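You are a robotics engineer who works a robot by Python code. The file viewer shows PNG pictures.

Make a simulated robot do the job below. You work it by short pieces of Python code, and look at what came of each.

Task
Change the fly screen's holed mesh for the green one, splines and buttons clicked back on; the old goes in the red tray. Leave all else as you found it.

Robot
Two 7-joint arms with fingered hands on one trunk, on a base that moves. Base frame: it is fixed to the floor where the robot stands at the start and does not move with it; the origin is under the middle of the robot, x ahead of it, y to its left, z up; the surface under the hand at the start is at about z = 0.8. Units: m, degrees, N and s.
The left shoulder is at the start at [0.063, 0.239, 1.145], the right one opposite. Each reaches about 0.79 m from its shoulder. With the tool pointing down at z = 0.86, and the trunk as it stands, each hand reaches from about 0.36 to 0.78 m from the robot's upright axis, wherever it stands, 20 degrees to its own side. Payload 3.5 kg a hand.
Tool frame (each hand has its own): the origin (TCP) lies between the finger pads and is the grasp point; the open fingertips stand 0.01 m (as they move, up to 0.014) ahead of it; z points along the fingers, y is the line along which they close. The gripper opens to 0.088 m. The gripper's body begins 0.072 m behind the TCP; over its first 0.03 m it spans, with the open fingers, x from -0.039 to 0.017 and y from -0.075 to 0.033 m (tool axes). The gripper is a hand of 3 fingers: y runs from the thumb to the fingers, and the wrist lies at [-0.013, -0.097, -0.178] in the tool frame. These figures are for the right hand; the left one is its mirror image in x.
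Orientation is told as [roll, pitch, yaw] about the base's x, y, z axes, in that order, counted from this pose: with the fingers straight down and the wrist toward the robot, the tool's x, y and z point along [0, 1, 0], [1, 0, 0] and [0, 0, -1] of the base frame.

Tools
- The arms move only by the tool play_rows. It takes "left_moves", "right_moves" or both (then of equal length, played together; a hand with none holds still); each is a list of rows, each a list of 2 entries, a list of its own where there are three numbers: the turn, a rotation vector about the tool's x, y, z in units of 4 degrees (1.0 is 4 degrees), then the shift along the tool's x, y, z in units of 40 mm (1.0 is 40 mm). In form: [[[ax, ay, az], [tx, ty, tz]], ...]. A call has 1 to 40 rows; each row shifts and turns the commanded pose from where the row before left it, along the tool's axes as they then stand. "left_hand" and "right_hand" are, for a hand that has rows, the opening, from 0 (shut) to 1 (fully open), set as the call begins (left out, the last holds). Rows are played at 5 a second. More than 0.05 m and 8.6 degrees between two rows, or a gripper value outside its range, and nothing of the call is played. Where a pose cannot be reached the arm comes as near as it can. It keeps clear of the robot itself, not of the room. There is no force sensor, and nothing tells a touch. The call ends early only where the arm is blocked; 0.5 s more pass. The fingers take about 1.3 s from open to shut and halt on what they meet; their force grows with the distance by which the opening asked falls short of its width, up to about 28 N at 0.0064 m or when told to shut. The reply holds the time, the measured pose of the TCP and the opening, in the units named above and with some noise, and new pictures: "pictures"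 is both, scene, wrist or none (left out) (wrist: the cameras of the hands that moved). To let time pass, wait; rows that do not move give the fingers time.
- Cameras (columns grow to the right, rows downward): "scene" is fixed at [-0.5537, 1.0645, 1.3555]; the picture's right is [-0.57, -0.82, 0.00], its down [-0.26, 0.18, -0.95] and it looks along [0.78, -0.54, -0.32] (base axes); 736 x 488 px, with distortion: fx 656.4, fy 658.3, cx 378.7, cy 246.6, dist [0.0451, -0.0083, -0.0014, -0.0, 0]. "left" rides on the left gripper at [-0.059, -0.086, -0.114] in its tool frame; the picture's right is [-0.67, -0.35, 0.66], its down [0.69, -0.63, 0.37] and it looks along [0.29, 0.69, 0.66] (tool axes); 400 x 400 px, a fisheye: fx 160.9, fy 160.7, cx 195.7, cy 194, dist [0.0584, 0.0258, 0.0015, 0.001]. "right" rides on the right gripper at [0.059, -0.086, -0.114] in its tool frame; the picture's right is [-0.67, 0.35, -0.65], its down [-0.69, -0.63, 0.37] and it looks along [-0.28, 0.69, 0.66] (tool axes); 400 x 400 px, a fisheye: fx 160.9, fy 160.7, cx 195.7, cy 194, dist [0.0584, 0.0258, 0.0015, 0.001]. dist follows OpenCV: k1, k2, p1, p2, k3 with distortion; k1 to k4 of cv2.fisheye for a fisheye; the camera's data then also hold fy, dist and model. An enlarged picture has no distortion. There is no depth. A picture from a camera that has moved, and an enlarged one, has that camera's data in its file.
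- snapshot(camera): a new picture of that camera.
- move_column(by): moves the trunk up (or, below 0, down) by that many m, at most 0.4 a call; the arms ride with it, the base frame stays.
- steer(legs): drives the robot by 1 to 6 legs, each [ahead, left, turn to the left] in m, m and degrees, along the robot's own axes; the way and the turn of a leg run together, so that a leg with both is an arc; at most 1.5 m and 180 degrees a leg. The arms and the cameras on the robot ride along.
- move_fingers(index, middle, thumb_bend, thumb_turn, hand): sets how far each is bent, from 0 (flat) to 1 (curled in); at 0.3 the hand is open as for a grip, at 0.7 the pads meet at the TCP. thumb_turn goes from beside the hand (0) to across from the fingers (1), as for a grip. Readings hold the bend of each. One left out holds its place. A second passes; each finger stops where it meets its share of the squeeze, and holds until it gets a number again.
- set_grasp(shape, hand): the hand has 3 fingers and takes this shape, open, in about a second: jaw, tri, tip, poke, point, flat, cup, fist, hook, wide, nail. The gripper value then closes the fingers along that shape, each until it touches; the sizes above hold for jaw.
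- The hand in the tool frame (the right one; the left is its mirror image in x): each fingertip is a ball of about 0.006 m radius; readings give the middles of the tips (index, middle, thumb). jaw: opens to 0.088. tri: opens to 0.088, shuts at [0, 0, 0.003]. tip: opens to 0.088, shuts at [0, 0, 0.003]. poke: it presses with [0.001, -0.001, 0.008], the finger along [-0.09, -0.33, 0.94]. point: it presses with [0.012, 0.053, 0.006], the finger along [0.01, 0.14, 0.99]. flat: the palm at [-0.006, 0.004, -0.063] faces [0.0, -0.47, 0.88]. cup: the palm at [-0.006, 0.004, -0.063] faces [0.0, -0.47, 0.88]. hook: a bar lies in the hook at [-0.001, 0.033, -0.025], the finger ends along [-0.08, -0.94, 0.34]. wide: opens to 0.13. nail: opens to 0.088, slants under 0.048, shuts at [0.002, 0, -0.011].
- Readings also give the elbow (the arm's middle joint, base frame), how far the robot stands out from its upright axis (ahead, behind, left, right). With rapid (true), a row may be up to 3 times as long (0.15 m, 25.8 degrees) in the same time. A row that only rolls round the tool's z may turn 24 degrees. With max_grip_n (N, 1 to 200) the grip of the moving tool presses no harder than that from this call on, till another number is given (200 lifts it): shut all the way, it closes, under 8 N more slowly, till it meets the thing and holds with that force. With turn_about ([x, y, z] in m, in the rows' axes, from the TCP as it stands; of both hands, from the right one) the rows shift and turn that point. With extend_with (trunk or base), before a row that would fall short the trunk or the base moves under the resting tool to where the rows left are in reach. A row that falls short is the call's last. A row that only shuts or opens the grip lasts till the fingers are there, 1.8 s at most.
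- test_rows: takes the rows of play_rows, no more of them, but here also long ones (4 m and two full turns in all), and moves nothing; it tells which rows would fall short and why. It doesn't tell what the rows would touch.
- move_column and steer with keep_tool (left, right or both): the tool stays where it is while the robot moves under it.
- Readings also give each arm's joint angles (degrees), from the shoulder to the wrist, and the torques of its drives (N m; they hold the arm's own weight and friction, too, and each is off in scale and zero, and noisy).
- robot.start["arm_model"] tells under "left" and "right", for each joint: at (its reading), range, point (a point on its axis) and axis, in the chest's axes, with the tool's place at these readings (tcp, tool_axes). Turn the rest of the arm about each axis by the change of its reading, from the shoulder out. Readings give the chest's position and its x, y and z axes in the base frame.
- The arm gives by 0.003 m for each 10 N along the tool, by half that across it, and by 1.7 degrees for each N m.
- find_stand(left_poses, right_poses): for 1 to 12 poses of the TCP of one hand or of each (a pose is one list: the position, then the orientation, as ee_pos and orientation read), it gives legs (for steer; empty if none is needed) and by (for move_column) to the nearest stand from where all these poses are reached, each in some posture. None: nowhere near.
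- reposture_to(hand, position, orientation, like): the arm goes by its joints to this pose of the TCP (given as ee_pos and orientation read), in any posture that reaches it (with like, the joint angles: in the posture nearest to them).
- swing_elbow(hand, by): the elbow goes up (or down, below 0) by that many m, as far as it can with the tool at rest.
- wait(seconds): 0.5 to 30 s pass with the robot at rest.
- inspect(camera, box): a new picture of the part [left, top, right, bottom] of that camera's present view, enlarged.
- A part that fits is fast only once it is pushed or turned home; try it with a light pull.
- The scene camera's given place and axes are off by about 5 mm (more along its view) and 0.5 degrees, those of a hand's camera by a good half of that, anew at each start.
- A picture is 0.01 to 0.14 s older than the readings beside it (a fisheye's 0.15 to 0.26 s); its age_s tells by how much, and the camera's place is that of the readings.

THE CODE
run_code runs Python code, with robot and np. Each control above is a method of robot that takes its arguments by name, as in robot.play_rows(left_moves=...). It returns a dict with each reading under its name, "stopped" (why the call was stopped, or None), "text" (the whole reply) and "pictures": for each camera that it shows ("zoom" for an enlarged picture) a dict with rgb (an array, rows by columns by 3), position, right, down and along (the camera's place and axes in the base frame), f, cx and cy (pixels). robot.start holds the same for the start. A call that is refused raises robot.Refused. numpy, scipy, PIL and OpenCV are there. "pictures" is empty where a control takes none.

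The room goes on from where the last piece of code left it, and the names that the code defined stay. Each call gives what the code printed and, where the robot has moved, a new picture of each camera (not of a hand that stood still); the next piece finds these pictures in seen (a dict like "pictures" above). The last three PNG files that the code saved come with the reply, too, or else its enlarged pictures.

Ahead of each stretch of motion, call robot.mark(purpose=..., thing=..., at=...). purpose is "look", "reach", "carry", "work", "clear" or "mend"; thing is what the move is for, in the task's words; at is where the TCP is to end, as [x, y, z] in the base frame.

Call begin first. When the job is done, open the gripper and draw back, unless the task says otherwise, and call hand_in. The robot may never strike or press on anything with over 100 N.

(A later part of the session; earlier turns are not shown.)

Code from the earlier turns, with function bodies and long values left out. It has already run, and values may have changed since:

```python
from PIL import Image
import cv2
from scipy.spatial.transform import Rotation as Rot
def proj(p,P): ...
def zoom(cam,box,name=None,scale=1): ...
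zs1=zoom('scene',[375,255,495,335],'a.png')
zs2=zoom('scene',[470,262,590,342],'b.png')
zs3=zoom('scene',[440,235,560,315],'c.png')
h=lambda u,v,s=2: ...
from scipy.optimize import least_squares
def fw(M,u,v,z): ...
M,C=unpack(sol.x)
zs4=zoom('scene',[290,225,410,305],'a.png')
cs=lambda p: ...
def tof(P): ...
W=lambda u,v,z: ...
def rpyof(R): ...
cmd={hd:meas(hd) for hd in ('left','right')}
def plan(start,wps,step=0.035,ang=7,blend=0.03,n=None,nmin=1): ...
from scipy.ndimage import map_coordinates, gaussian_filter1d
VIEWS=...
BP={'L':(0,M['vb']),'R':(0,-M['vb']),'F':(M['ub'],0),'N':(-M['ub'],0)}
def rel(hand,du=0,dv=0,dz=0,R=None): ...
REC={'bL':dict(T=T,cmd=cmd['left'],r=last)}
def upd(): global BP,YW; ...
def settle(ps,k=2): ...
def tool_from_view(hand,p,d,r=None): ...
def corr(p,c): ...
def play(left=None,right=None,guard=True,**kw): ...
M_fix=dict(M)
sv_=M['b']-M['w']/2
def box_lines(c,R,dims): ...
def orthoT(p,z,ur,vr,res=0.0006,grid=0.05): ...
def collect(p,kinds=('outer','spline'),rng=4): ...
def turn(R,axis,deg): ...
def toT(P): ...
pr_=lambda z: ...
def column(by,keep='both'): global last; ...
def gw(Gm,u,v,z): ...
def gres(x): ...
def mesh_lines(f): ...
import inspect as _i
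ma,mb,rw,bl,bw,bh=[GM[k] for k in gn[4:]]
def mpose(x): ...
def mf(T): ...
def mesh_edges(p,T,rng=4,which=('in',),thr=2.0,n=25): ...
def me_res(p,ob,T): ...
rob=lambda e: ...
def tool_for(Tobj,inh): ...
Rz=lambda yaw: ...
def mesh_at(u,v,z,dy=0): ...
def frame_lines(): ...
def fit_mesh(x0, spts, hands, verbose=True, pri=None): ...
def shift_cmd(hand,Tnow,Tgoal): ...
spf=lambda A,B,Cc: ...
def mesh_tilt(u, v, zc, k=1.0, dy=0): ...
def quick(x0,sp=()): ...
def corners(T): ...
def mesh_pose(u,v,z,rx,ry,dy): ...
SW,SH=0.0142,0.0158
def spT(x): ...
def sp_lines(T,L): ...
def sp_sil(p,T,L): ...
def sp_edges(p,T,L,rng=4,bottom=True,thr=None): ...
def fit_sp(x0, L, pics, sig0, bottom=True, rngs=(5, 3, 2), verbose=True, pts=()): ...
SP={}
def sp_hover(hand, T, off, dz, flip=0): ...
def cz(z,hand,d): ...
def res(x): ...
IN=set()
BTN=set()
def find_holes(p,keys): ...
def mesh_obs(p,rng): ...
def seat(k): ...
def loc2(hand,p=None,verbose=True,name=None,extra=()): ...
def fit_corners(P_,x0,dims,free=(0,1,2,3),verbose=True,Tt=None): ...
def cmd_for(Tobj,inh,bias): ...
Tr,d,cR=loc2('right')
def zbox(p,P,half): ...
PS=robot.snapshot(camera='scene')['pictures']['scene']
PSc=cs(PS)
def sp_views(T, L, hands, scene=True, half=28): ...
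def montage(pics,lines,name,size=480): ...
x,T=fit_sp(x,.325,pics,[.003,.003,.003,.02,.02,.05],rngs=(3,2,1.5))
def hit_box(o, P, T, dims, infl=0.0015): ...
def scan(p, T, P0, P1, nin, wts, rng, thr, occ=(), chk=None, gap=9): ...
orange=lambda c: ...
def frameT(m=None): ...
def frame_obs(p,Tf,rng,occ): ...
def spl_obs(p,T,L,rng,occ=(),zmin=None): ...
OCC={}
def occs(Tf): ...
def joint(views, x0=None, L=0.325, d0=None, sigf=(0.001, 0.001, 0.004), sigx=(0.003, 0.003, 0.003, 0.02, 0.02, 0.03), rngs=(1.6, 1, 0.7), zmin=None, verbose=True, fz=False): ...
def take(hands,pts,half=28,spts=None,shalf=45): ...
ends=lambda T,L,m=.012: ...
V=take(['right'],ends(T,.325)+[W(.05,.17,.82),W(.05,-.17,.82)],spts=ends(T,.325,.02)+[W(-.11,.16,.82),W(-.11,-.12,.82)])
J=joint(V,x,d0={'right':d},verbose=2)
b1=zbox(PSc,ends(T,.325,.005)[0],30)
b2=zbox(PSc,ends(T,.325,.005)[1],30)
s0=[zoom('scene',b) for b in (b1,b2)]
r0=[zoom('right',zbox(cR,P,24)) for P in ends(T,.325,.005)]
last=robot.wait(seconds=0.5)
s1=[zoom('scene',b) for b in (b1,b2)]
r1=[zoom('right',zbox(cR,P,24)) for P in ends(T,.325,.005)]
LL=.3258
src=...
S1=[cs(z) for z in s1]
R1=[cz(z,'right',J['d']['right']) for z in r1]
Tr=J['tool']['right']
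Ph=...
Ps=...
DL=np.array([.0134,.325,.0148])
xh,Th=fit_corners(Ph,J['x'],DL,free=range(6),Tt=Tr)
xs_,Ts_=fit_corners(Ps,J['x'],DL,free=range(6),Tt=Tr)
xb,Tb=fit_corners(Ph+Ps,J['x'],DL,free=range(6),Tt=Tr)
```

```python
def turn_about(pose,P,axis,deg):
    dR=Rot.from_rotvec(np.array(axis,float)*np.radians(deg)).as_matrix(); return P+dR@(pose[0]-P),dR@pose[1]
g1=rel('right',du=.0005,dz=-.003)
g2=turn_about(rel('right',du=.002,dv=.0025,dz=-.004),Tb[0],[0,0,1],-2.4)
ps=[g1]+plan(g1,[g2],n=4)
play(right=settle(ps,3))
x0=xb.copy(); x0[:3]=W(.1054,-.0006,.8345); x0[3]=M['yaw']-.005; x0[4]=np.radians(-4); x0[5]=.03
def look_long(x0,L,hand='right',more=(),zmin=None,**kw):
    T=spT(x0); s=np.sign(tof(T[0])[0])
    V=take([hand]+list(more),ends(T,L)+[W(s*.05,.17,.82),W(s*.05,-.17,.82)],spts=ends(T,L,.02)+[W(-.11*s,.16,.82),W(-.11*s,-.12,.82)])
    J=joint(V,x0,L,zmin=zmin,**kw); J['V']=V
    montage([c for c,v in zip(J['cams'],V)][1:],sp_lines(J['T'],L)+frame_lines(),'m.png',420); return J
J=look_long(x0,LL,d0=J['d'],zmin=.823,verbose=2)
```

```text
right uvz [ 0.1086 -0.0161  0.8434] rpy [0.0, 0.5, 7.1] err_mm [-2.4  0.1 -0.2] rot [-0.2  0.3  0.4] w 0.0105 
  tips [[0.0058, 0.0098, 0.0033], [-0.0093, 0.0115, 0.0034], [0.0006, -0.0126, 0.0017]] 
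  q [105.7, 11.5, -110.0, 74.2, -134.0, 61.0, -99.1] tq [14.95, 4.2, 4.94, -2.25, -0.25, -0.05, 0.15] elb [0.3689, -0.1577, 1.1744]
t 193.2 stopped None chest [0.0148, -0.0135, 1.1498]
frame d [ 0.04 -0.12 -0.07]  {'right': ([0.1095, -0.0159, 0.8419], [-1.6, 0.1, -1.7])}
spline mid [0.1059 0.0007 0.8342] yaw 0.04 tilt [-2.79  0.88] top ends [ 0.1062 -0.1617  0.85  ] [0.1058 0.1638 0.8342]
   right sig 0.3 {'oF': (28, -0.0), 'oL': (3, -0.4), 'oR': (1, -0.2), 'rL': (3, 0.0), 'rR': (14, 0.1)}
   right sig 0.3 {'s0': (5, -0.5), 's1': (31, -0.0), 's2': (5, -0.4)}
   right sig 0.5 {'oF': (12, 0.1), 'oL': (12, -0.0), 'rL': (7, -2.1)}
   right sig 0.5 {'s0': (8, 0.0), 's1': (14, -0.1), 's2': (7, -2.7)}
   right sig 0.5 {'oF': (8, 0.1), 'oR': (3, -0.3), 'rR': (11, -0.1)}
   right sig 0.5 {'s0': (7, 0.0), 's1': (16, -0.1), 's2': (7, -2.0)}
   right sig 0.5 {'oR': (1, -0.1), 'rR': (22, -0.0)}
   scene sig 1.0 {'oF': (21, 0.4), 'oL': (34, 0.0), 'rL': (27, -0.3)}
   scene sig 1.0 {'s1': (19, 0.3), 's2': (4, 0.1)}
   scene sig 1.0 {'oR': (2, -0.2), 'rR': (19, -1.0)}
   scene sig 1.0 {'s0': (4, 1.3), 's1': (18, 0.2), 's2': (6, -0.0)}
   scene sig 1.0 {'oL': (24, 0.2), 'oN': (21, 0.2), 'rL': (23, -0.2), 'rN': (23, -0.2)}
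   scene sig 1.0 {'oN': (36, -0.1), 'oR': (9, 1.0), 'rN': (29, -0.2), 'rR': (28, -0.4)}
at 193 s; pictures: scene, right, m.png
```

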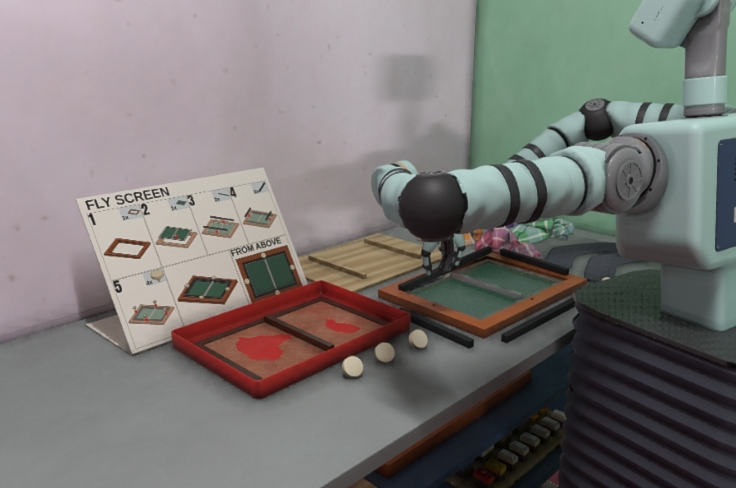

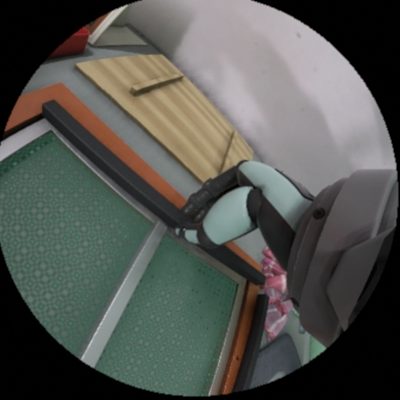

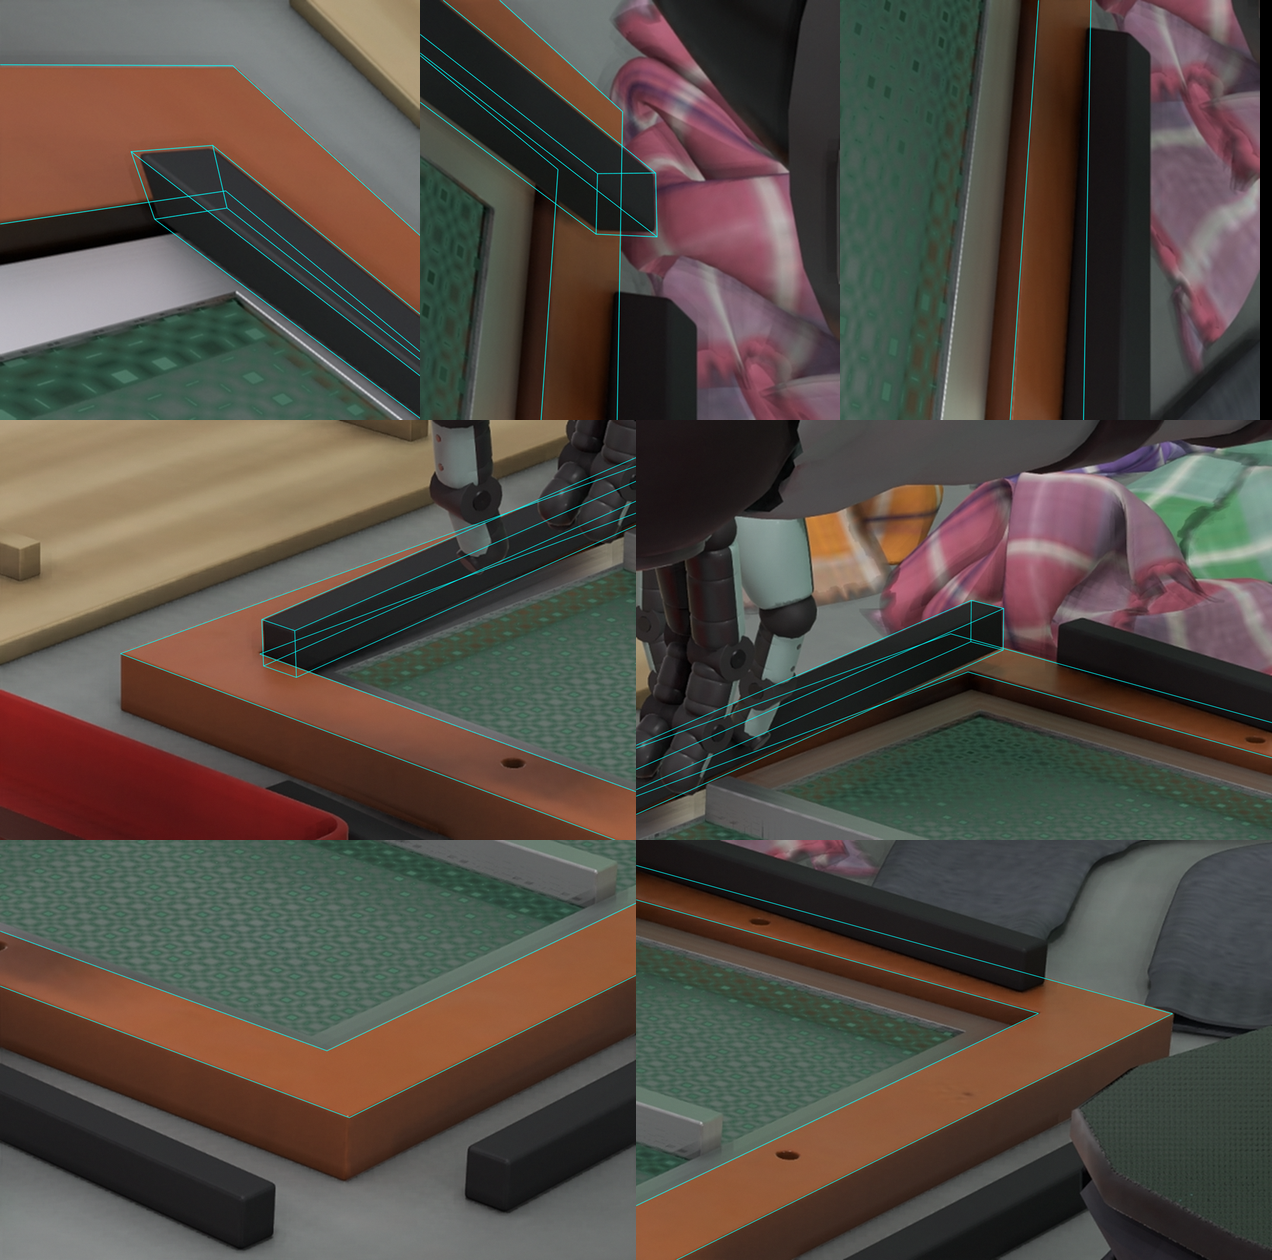

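```python
M.update(J['m']); upd()
g=rel('right',du=-.0001,dv=-.0002,dz=-.0115)
play(right=settle(plan(cmd['right'],[g],n=5),2))
x0=J['x'].copy(); x0[2]=.8245; x0[4]=np.radians(-.3); x0[5]=0
J=look_long(x0,LL,d0=J['d'],zmin=.823,verbose=1)
```

```text
right uvz [ 0.1085 -0.0163  0.8328] rpy [0.1, 0.5, 7.1] err_mm [-2.5 -0.2  0.7] rot [-0.1  0.3  0.4] w 0.0104 
  tips [[0.0058, 0.0098, 0.0033], [-0.0093, 0.0115, 0.0034], [0.0006, -0.0126, 0.0017]] 
  q [104.4, 10.8, -110.6, 73.2, -134.9, 60.3, -98.4] tq [14.32, 3.69, 4.34, -2.12, 0.0, -0.01, 0.14] elb [0.3667, -0.1561, 1.1668]
t 194.8 stopped None chest [0.0146, -0.0135, 1.1498]
frame d [-0.03  0.02 -0.01]  {'right': ([0.1096, -0.0168, 0.831], [-1.3, -0.5, -1.1])}
spline mid [0.1061 0.0001 0.8244] yaw 0.07 tilt [0.16 0.13] top ends [ 0.1063 -0.1628  0.8318] [0.1059 0.163  0.8327]
at 195 s; pictures: scene, right, m.png
```

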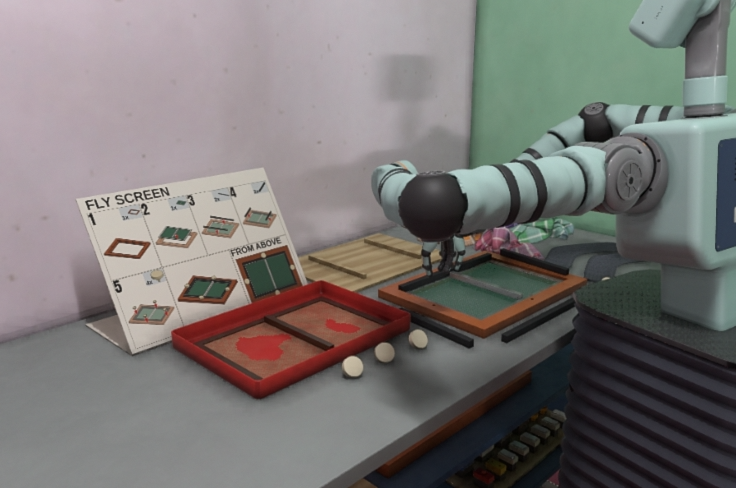

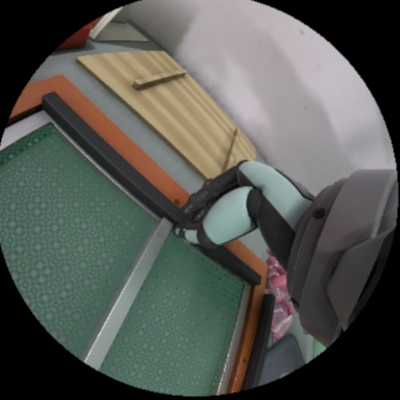

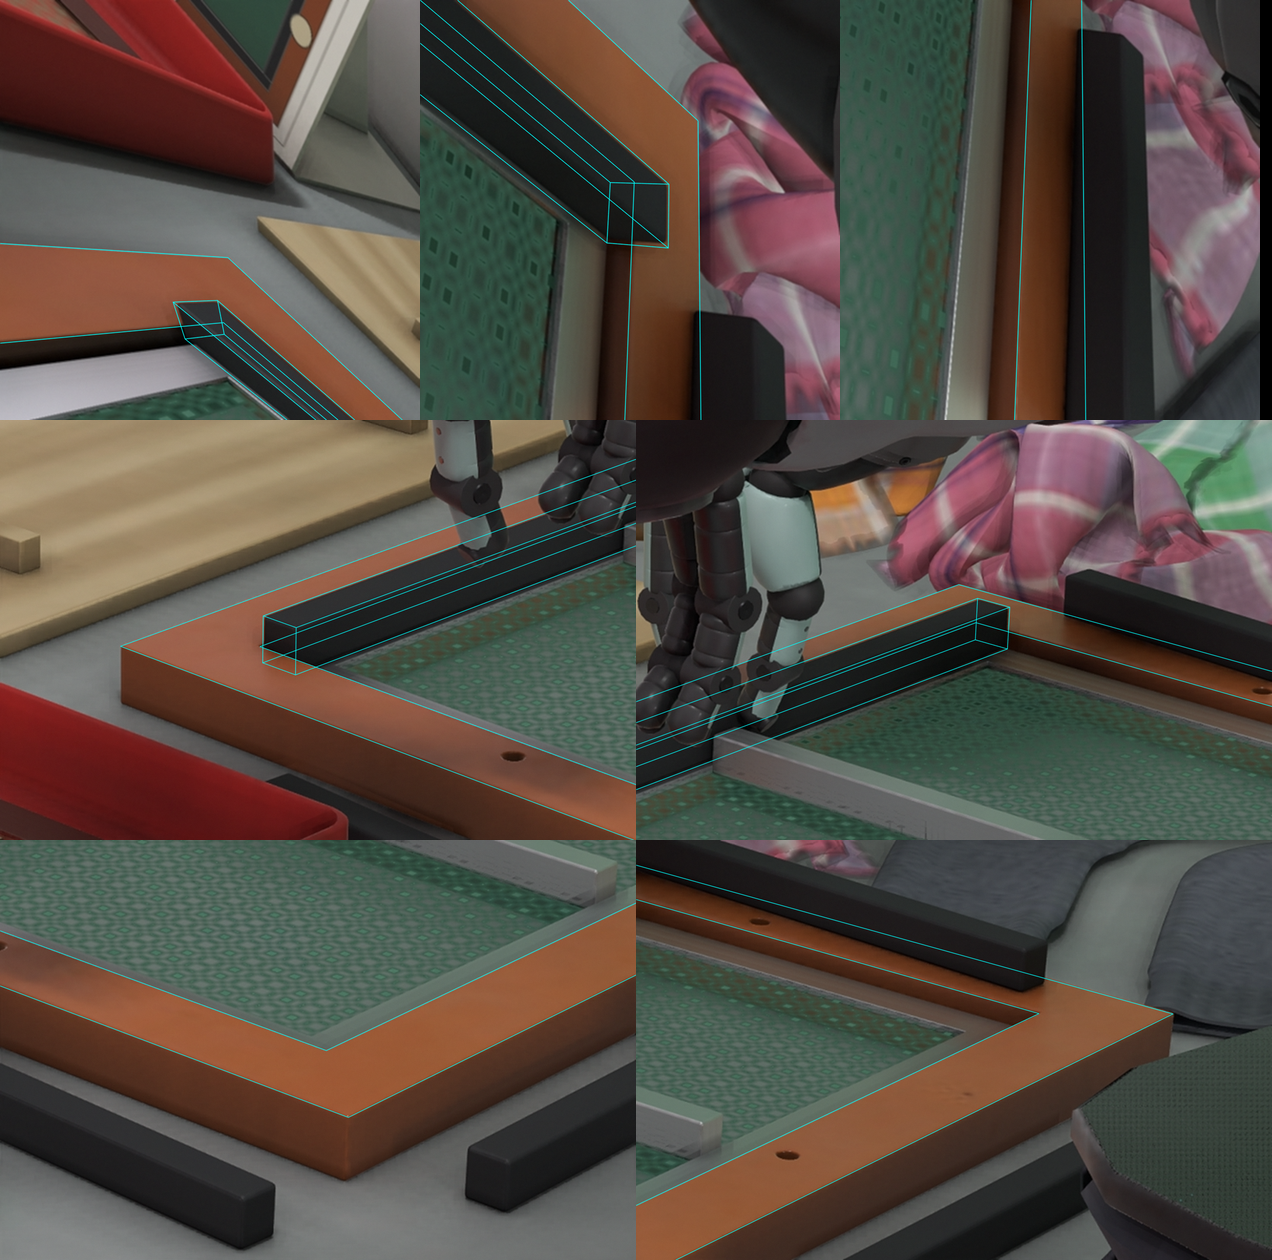

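```python
robot.mark(purpose='work',thing='far long spline, pressed home',at=[float(v) for v in W(.109,-.0168,.829)])
z_in=cmd['right'][0][2]
g=rel('right',dz=-.006)
play(right=settle(plan(cmd['right'],[g],n=3),2))
J=look_long(J['x'],LL,d0=J['d'],zmin=.823,verbose=1)
```

```text
right uvz [ 0.1097 -0.0155  0.8296] rpy [0.1, 0.2, 7.2] err_mm [-1.4  0.8  3.5] rot [-0.1  0.   0.5] w 0.0118 
  tips [[0.0048, 0.0087, 0.003], [-0.0093, 0.0115, 0.0034], [0.0008, -0.013, 0.0022]] 
  q [104.0, 10.6, -110.7, 72.6, -135.3, 59.9, -98.1] tq [8.92, 2.37, 2.0, -0.12, 0.87, 0.23, 0.01] elb [0.3682, -0.1547, 1.1628]
t 196.3 stopped None chest [0.0151, -0.013, 1.1494]
frame d [-0.01  0.01 -0.01]  {'right': ([0.1102, -0.0167, 0.8292], [-0.7, -0.4, 3.0])}
spline mid [ 0.1063 -0.0001  0.8238] yaw 0.06 tilt [ 0.01 -0.35] top ends [ 0.1065 -0.163   0.8316] [0.1061 0.1628 0.8317]
at 196 s; pictures: scene, m.png
```

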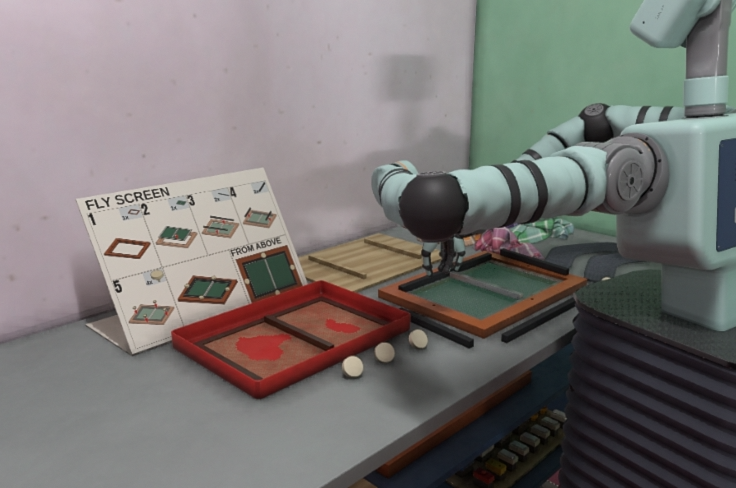

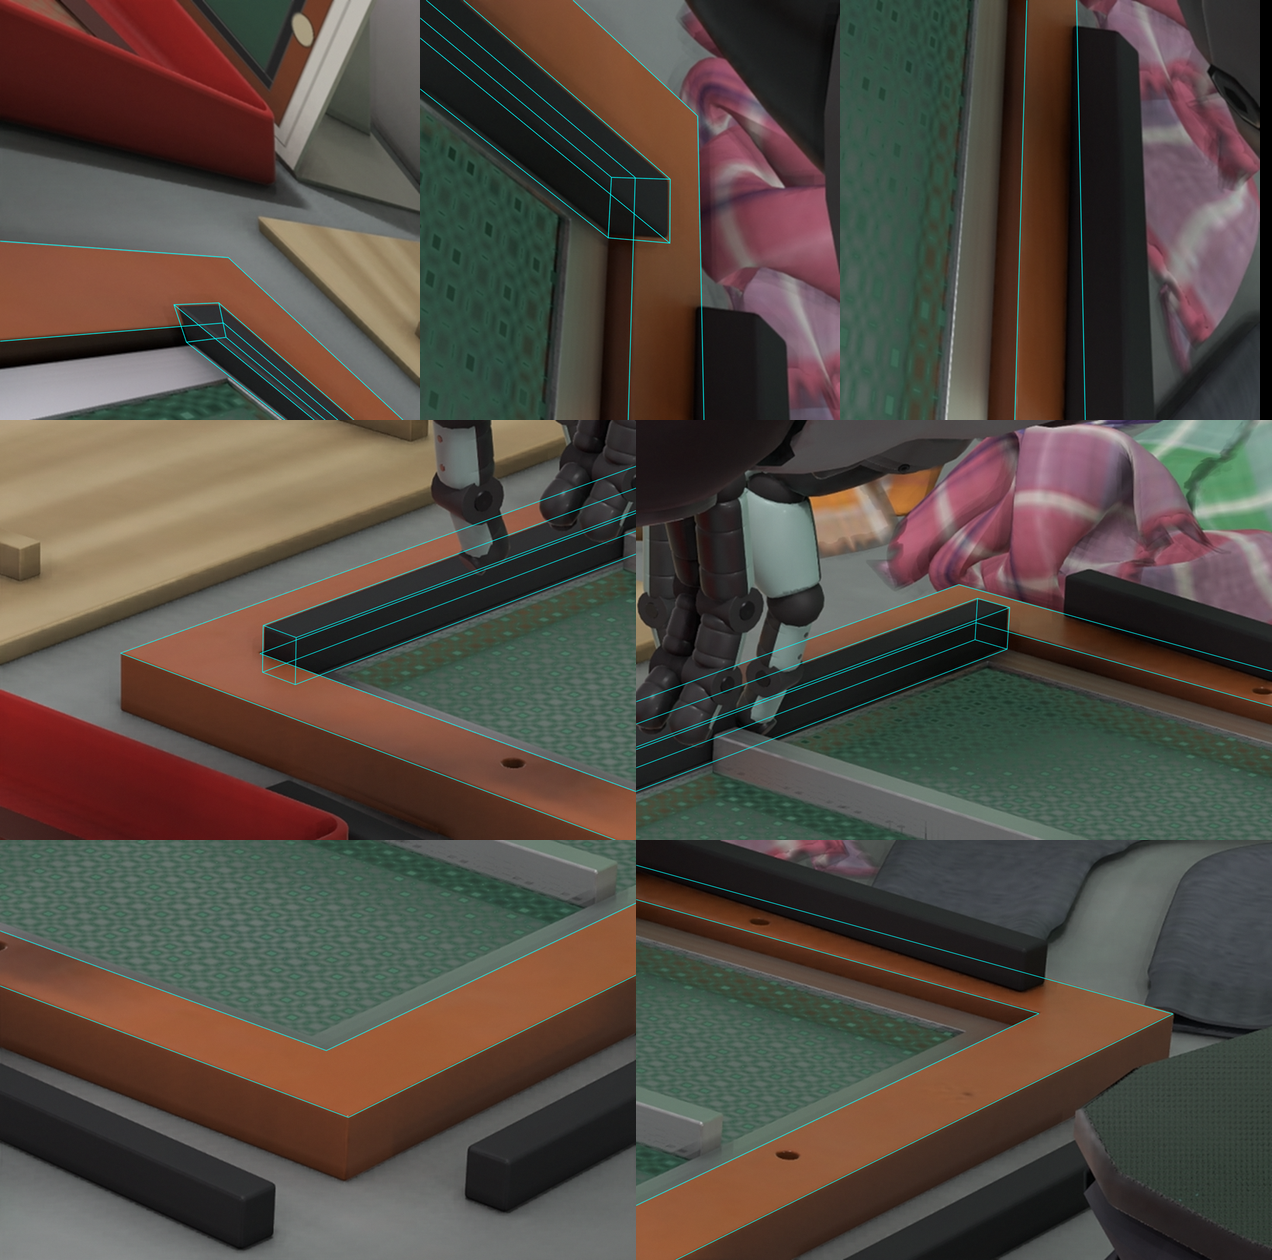

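```python
robot.mark(purpose='work',thing='far long spline, light pull to check',at=[float(v) for v in W(.109,-.0168,.8335)])
J0=J
g=rel('right',dz=.006+.0028)
play(right=settle(plan(cmd['right'],[g],n=4),2))
x0=J['x'].copy(); x0[2]+=.0015
J=look_long(x0,LL,d0=J['d'],zmin=.823,verbose=1,fz=True,rngs=(2,1.3,.8))
```

```text
right uvz [ 0.1094 -0.0152  0.8317] rpy [0.0, 0.5, 7.1] err_mm [-1.7  1.  -3.2] rot [-0.2  0.3  0.4] w 0.0104 
  tips [[0.005, 0.0102, 0.0039], [-0.0093, 0.0115, 0.0034], [0.001, -0.0116, 0.0028]] 
  q [104.7, 10.9, -110.6, 73.5, -134.8, 60.4, -98.3] tq [16.2, 4.55, 5.42, -2.85, -0.44, -0.11, 0.11] elb [0.3683, -0.1569, 1.1689]
t 197.9 stopped None chest [0.0167, -0.0135, 1.1502]
frame d [-0.77  0.35 -0.02] ('lift', array([ 0.26, -0.02, -0.  ])) {'right': ([0.1095, -0.0168, 0.8323], [-2.2, -0.2, -2.7])}
spline mid [ 0.1064 -0.0002  0.824 ] yaw 0.08 tilt [-0.01 -0.17] top ends [ 0.1066 -0.1631  0.8319] [0.1061 0.1627 0.8318]
at 198 s; pictures: scene, m.png
```

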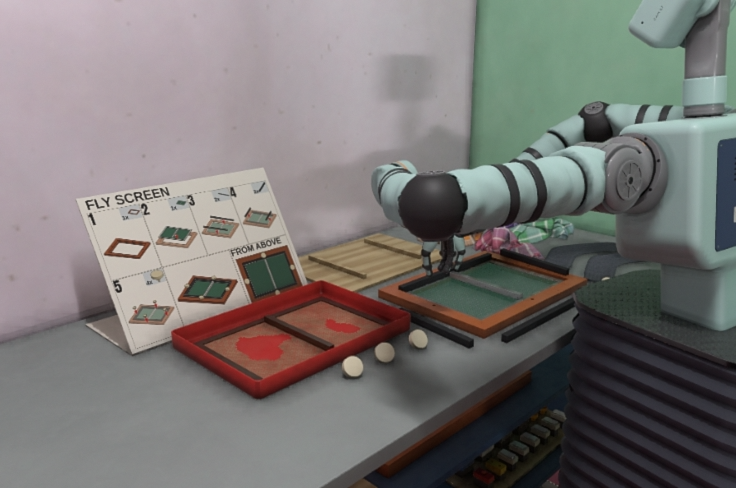

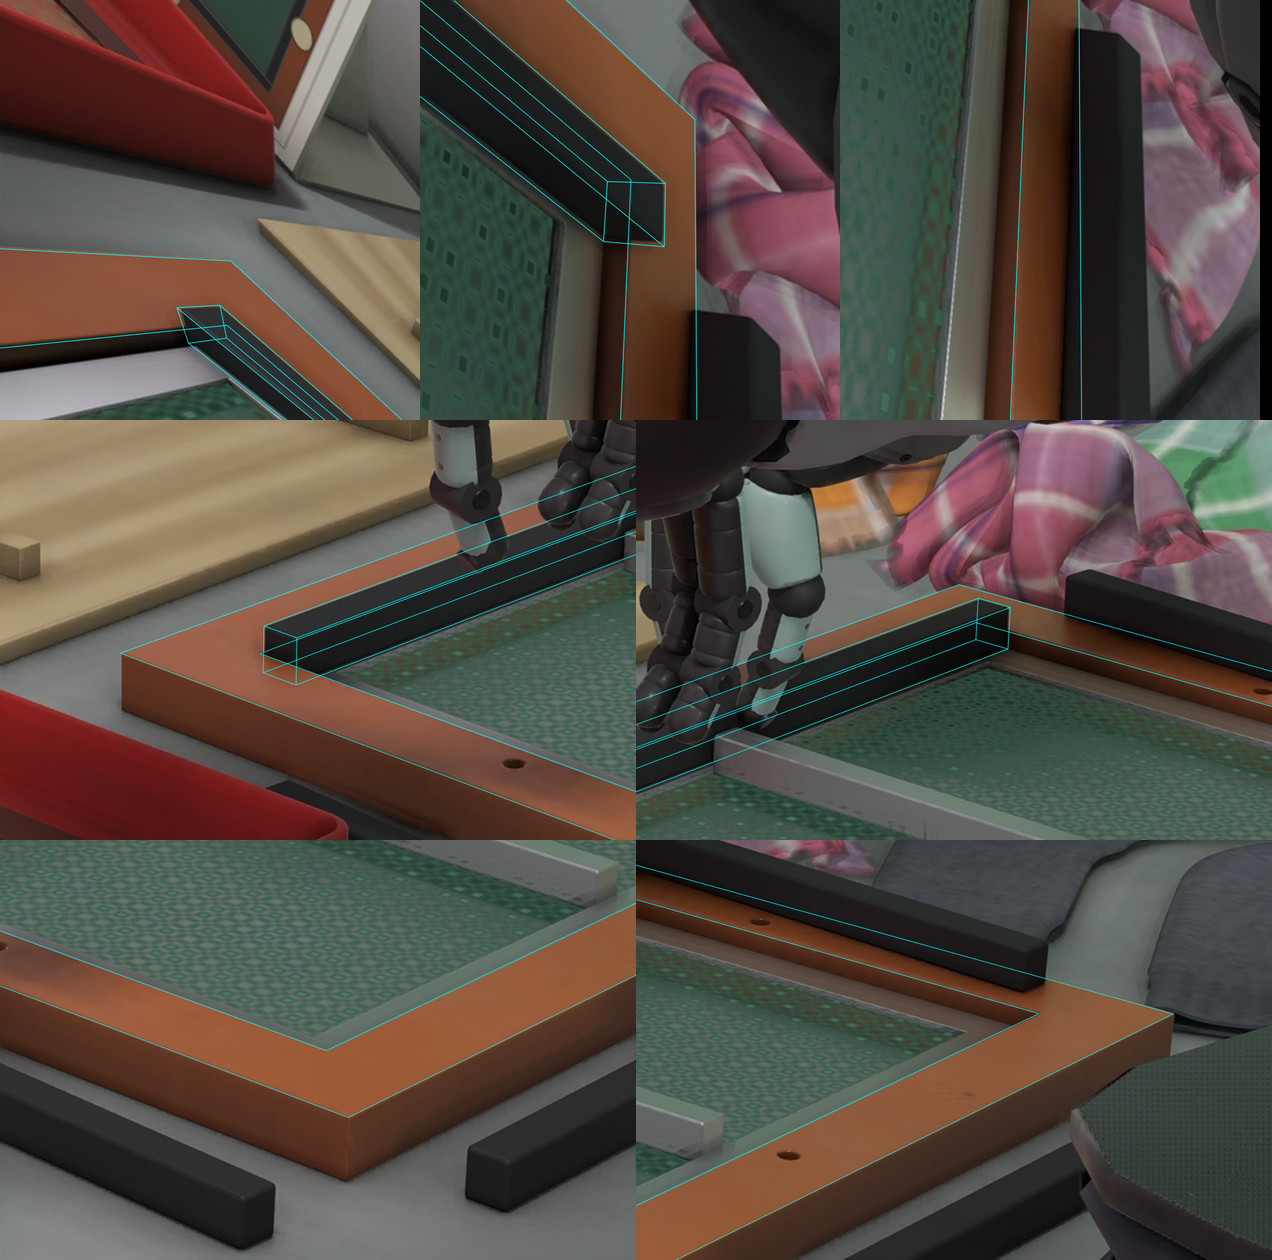

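```python
J1=J
g=rel('right',dz=.0018)
play(right=settle([g],2))
J=look_long(J['x'],LL,d0=J['d'],zmin=.823,verbose=1,fz=True,rngs=(2,1.3,.8))
TFz=J['TF']; print('spline in frame body',TFz[1].T@(J['T'][0]-TFz[0]),'far edge lift',(TFz[0]+TFz[1]@[M['A'],0,M['z1']])[2]-M['z1'])
```

```text
right uvz [ 0.1103 -0.0149  0.8368] rpy [0.1, 0.4, 7.0] err_mm [-0.9  1.5  0.1] rot [-0.1  0.2  0.3] w 0.0079 
  tips [[0.0053, 0.0053, 0.0022], [-0.0098, 0.0088, 0.0034], [0.0006, -0.0064, 0.0008]] 
  q [105.1, 11.1, -110.4, 73.6, -134.4, 60.6, -98.5] tq [13.56, 1.65, 4.42, -0.84, 0.31, -0.11, 0.12] elb [0.3675, -0.1566, 1.1697]
t 199.0 stopped None chest [0.0155, -0.0138, 1.1489]
frame d [-0.79  0.4  -0.02] ('lift', array([ 0.27, -0.02,  0.  ])) {'right': ([0.1099, -0.0168, 0.8364], [-1.8, -0.1, -0.3])}
spline mid [ 0.1063 -0.0001  0.824 ] yaw 0.09 tilt [ 0.   -0.05] top ends [ 0.1065 -0.163   0.8319] [0.106  0.1628 0.8319]
spline in frame body [ 0.1063 -0.0001  0.8238] far edge lift 0.0002694525658173408
at 199 s; pictures: scene, right, m.png
```

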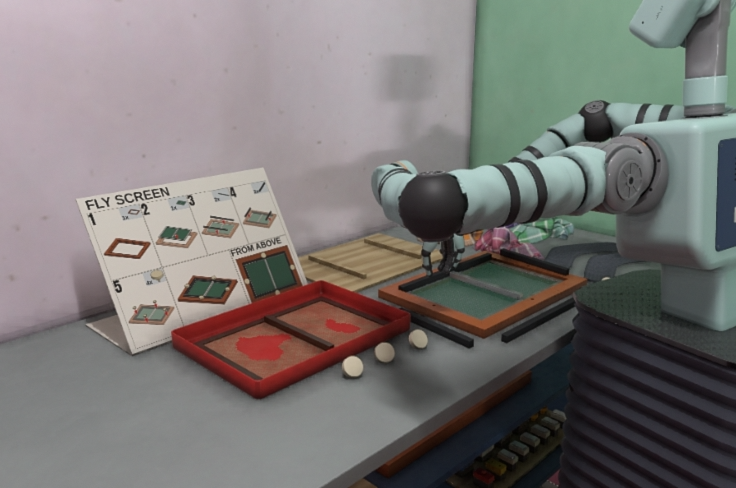

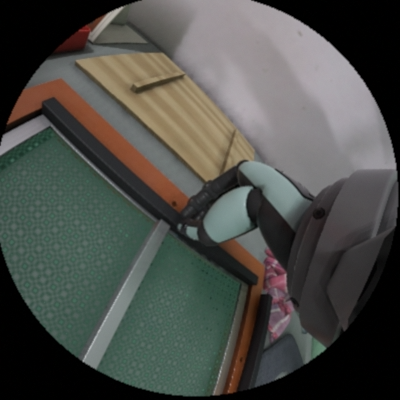

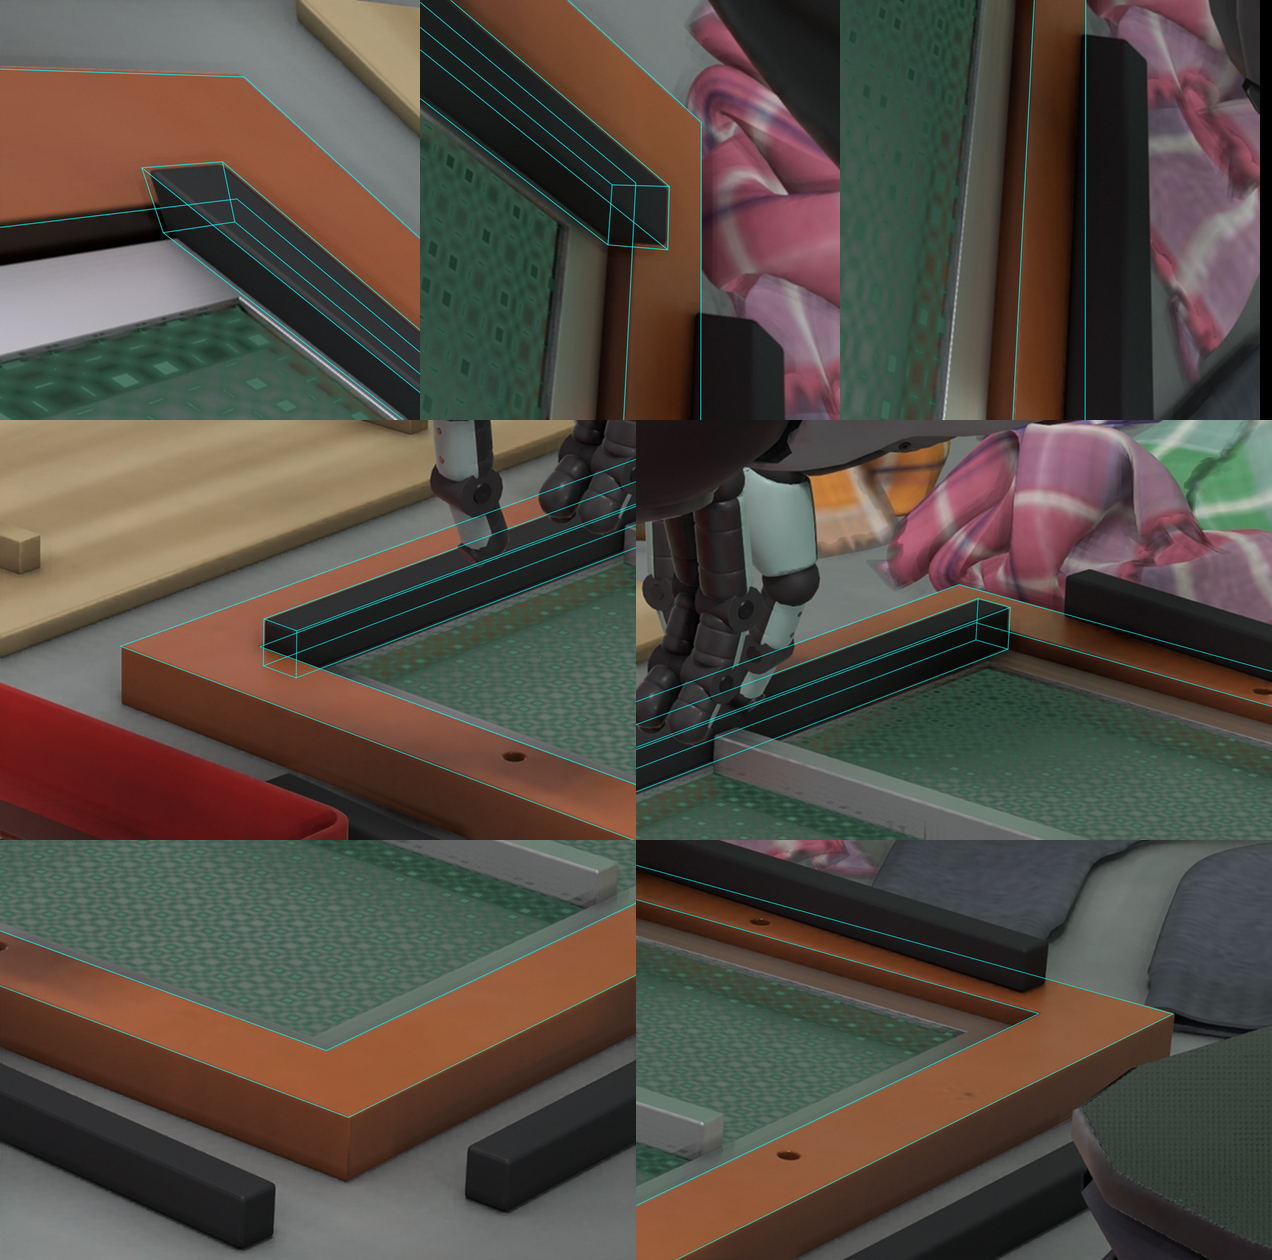

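```python
print([(i,v['cam'],v['p']['rgb'].shape,round(v['p']['f']),np.round(toT(v['p']['position']),2).tolist(),v['kinds']) for i,v in enumerate(VIEWS)])
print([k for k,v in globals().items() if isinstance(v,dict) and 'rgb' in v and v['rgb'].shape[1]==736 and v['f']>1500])
print({k:list(v.keys()) for k,v in REC.items()})
```

```text
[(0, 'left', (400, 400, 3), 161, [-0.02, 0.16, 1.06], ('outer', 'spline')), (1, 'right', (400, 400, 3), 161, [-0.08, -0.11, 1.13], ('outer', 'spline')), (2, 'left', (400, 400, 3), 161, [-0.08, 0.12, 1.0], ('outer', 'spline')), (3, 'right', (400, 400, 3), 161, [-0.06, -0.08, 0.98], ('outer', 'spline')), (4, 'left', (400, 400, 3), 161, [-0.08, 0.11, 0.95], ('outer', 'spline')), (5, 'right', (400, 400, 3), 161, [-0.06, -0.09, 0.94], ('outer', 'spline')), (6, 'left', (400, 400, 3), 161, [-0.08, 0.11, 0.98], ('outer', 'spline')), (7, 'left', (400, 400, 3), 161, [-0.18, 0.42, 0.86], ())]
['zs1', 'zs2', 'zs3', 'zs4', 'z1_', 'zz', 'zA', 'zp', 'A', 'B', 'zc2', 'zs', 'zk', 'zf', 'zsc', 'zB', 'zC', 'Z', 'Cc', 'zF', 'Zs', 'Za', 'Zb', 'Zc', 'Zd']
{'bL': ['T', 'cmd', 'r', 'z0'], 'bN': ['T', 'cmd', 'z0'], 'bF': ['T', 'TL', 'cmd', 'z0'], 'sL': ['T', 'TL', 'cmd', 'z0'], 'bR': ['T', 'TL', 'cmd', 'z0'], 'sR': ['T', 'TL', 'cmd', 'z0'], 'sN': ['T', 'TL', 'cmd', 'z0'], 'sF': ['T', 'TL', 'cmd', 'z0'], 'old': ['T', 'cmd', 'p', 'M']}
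at 199 s; pictures: none, as the robot has not moved
```

```python
def box_of(z):
    H,Wd=z['rgb'].shape[:2]; P=np.array([z['position']+np.array(z['along'])+np.array(z['right'])*(u-z['cx'])/z['f']+np.array(z['down'])*(v-z['cy'])/z['f'] for u,v in ((0,0),(Wd,H))]); return proj(PS,P).ravel()
for k in ('zs1','zs2','zs3','zs4'): print(k,np.round(box_of(globals()[k])),globals()[k]['f'],'fy' in globals()[k])
print(type(REC['sF']['z0']), type(REC['bL']['z0']))
Image.fromarray(np.vstack([np.hstack([zs1['rgb'][:480],zs2['rgb'][:480]]),np.hstack([zs3['rgb'][:480],zs4['rgb'][:480]])])).save('a.png')
```

```text
zs1 [375. 255. 496. 335.] 4002.4 False
zs2 [469. 262. 591. 342.] 4006.5 False
zs3 [439. 235. 561. 315.] 4006.5 False
zs4 [290. 225. 410. 305.] 4006.5 False
<class 'dict'> <class 'dict'>
at 199 s; pictures: a.png
```

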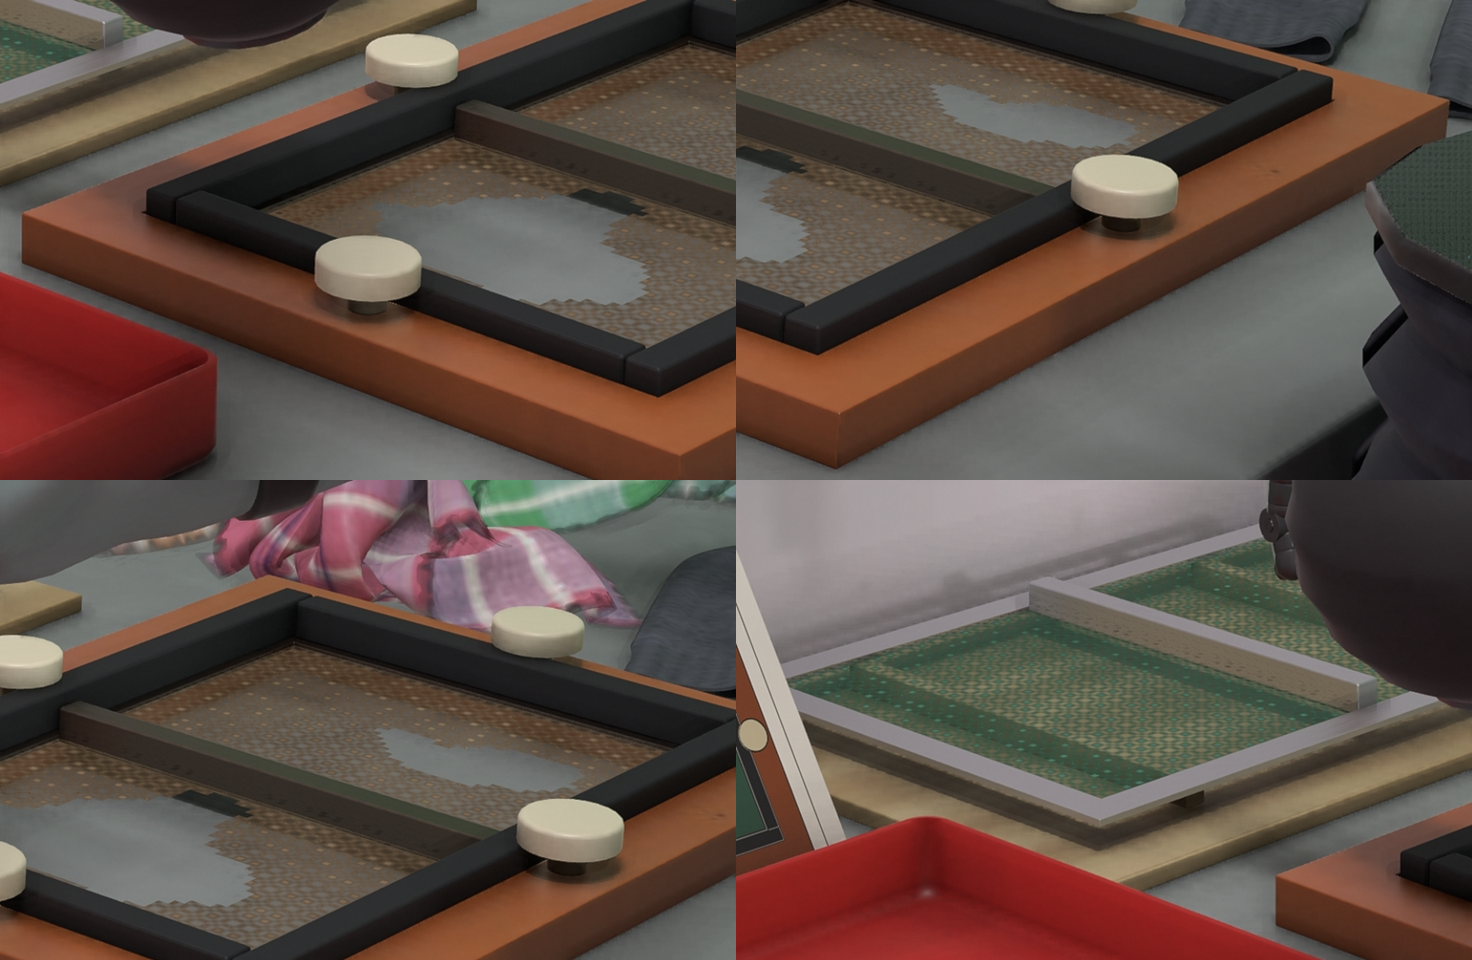

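```python
def crop_at(z,P,r=45,s=7):
    uv=proj(z,P)[0]; Mx=np.array([[s,0,s*(r-uv[0])],[0,s,s*(r*.7-uv[1])]],float)
    im=cv2.warpAffine(z['rgb'],Mx,(2*r*s,int(1.4*r*s)),flags=cv2.INTER_CUBIC); return (255*(im/255.)**.6).astype(np.uint8)
def cmp(pairs,name):
    rows=[]
    for z0,box,P in pairs:
        z=zoom('scene',box); rows.append(np.hstack([crop_at(cs(z0),fw(M_fix,*P)),crop_at(cs(z),W(*P))]))
    Image.fromarray(np.vstack(rows)).save(name)
cmp([(zs1,[375,255,495,335],(.106,.16,.826)),(zs3,[440,235,560,315],(.106,-.15,.826))],'a.png')
```

```text
at 199 s; pictures: a.png
```

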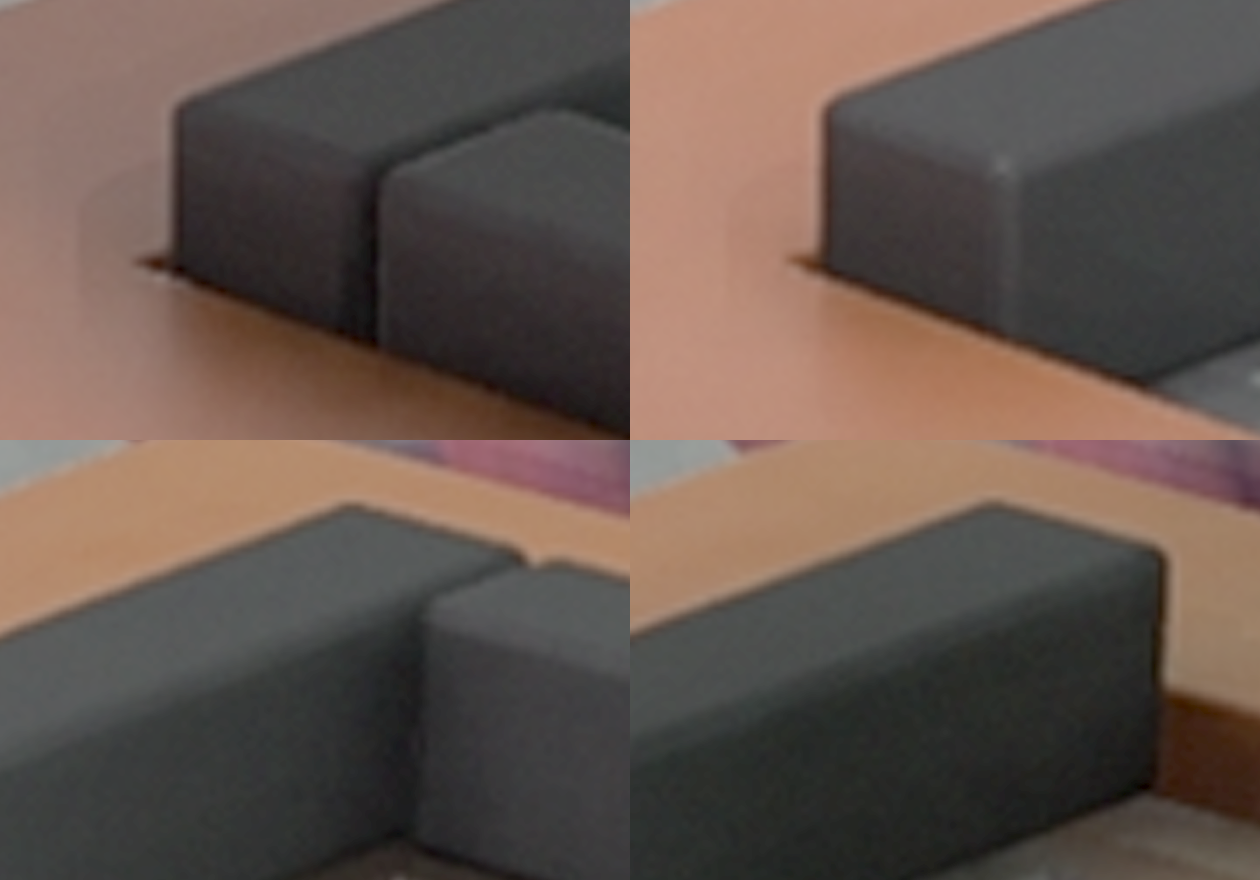

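```python
ZS=.8316
def seat(k):
    if k in 'FN': return W((1 if k=='F' else -1)*.1062,0,ZS-SH/2),Rz(M['yaw'])
    return W(0,(1 if k=='L' else -1)*sv_,ZS-SH/2),Rz(M['yaw']+np.pi/2)
IN.add('F')
Jf=joint(J['V'],None,d0=J['d']); M.update(Jf['m']); upd()
TN=SP['N'][1]
hR=sp_hover('right',TN,-.0205,.026); hR=(hR[0]+W(.003,0,0)-W(0,0,0),hR[1]); print(tof(hR[0]),rpyof(hR[1]))
pR=plan(cmd['right'],[rel('right',du=-.01,dz=.04),(hR[0]+[0.01,0,.035],hR[1]),hR],step=.03,blend=.025)
robot.mark(purpose='reach',thing='near long spline',at=[float(v) for v in hR[0]-[0,0,.024]])
play(right=settle(pR),rg=.29)
V=take(['right','left'],ends(TN,LL),spts=[ends(TN,LL,.02)[0],W(-.11,-.1,.82),W(.1,.16,.82)])
J=joint(V,SP['N'][0],LL,sigx=(.003,.003,.003,.02,1e-4,1e-4),verbose=2); montage(J['cams'],sp_lines(J['T'],LL)+frame_lines(),'m.png',400)
```

```text
frame d [-0.37  0.04  0.  ]  {'right': ([0.1099, -0.0167, 0.8362], [-1.4, -0.4, -0.5])}
[-0.1763 -0.0023  0.8434] [0.    0.    9.477]
right uvz [-0.1778 -0.0024  0.842 ] rpy [0.1, 0.3, 9.5] err_mm [-1.5 -0.4 -1.4] rot [0.  0.3 0. ] w 0.0258 
  tips [[0.005, 0.0183, 0.0037], [-0.0089, 0.0187, 0.0028], [0.0002, -0.0193, 0.0016]] 
  q [117.9, 0.3, -110.8, 126.1, -156.7, 95.2, -56.3] tq [9.63, 4.6, 4.27, -0.25, -0.05, 0.13, 0.08] elb [0.3342, -0.0889, 1.2189]
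t 202.1 stopped None chest [0.0142, -0.012, 1.1505]
frame d [0.04 0.   0.06]  {'left': ([-0.0541, 0.2308, 0.9259], [-0.2, -3.0, -1.3]), 'right': ([-0.1776, -0.0029, 0.8422], [-1.1, -1.0, -1.3])}
spline mid [-0.1794  0.0165  0.8102] yaw 0.04 tilt [-0. -0.] top ends [-0.1792 -0.1464  0.8181] [-0.1795  0.1794  0.8181]
   right sig 0.3 {'oF': (1, -0.5), 'oL': (15, -0.1), 'oN': (27, 0.2), 'oR': (3, -0.0), 'rL': (11, -0.1), 'rN': (19, -0.1), 'rR': (1, 0.0)}
   right sig 0.3 {'s0': (5, -0.1), 's1': (60, -0.3), 's2': (5, -0.4)}
   right sig 0.5 {'oL': (6, 0.0), 'oN': (9, -0.2)}
   right sig 0.5 {'s0': (7, 1.7), 's1': (29, -0.5), 's2': (6, 0.0)}
   right sig 0.5 {'oN': (13, -0.0), 'oR': (8, 0.0)}
   right sig 0.5 {'s0': (6, 1.9), 's1': (27, -0.2), 's2': (6, -0.1)}
   left sig 0.3 {'oF': (6, -0.0), 'oL': (17, 0.0), 'oN': (15, 0.0), 'oR': (2, 0.3), 'rL': (11, -0.1)}
   left sig 0.3 {'s0': (2, -0.1), 's1': (24, 0.0), 's2': (3, -0.1)}
   left sig 0.5 {'oL': (4, -0.6), 'oN': (9, 0.0)}
   left sig 0.5 {'s0': (6, 0.2), 's1': (29, 0.4), 's2': (4, -0.3)}
   left sig 0.5 {'oN': (13, -0.0), 'oR': (5, 0.5), 'rR': (7, 0.3)}
   left sig 0.5 {'s0': (1, 0.5), 's1': (19, 0.1), 's2': (4, 1.8)}
   scene sig 1.0 {'oL': (9, 0.6), 'oN': (25, -0.0), 'rL': (8, -0.4), 'rN': (15, -0.2)}
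   scene sig 1.0 {'s0': (6, -0.8), 's1': (56, 0.3), 's2': (7, -0.3)}
   scene sig 1.0 {'oN': (26, -0.5), 'oR': (4, 1.0), 'rN': (27, -0.1), 'rR': (27, -0.5)}
   scene sig 1.0 {'s1': (20, -1.9)}
   scene sig 1.0 {'oF': (26, 0.4), 'oL': (35, -0.0), 'rL': (25, -0.3)}
at 202 s; pictures: scene, right, m.png
```

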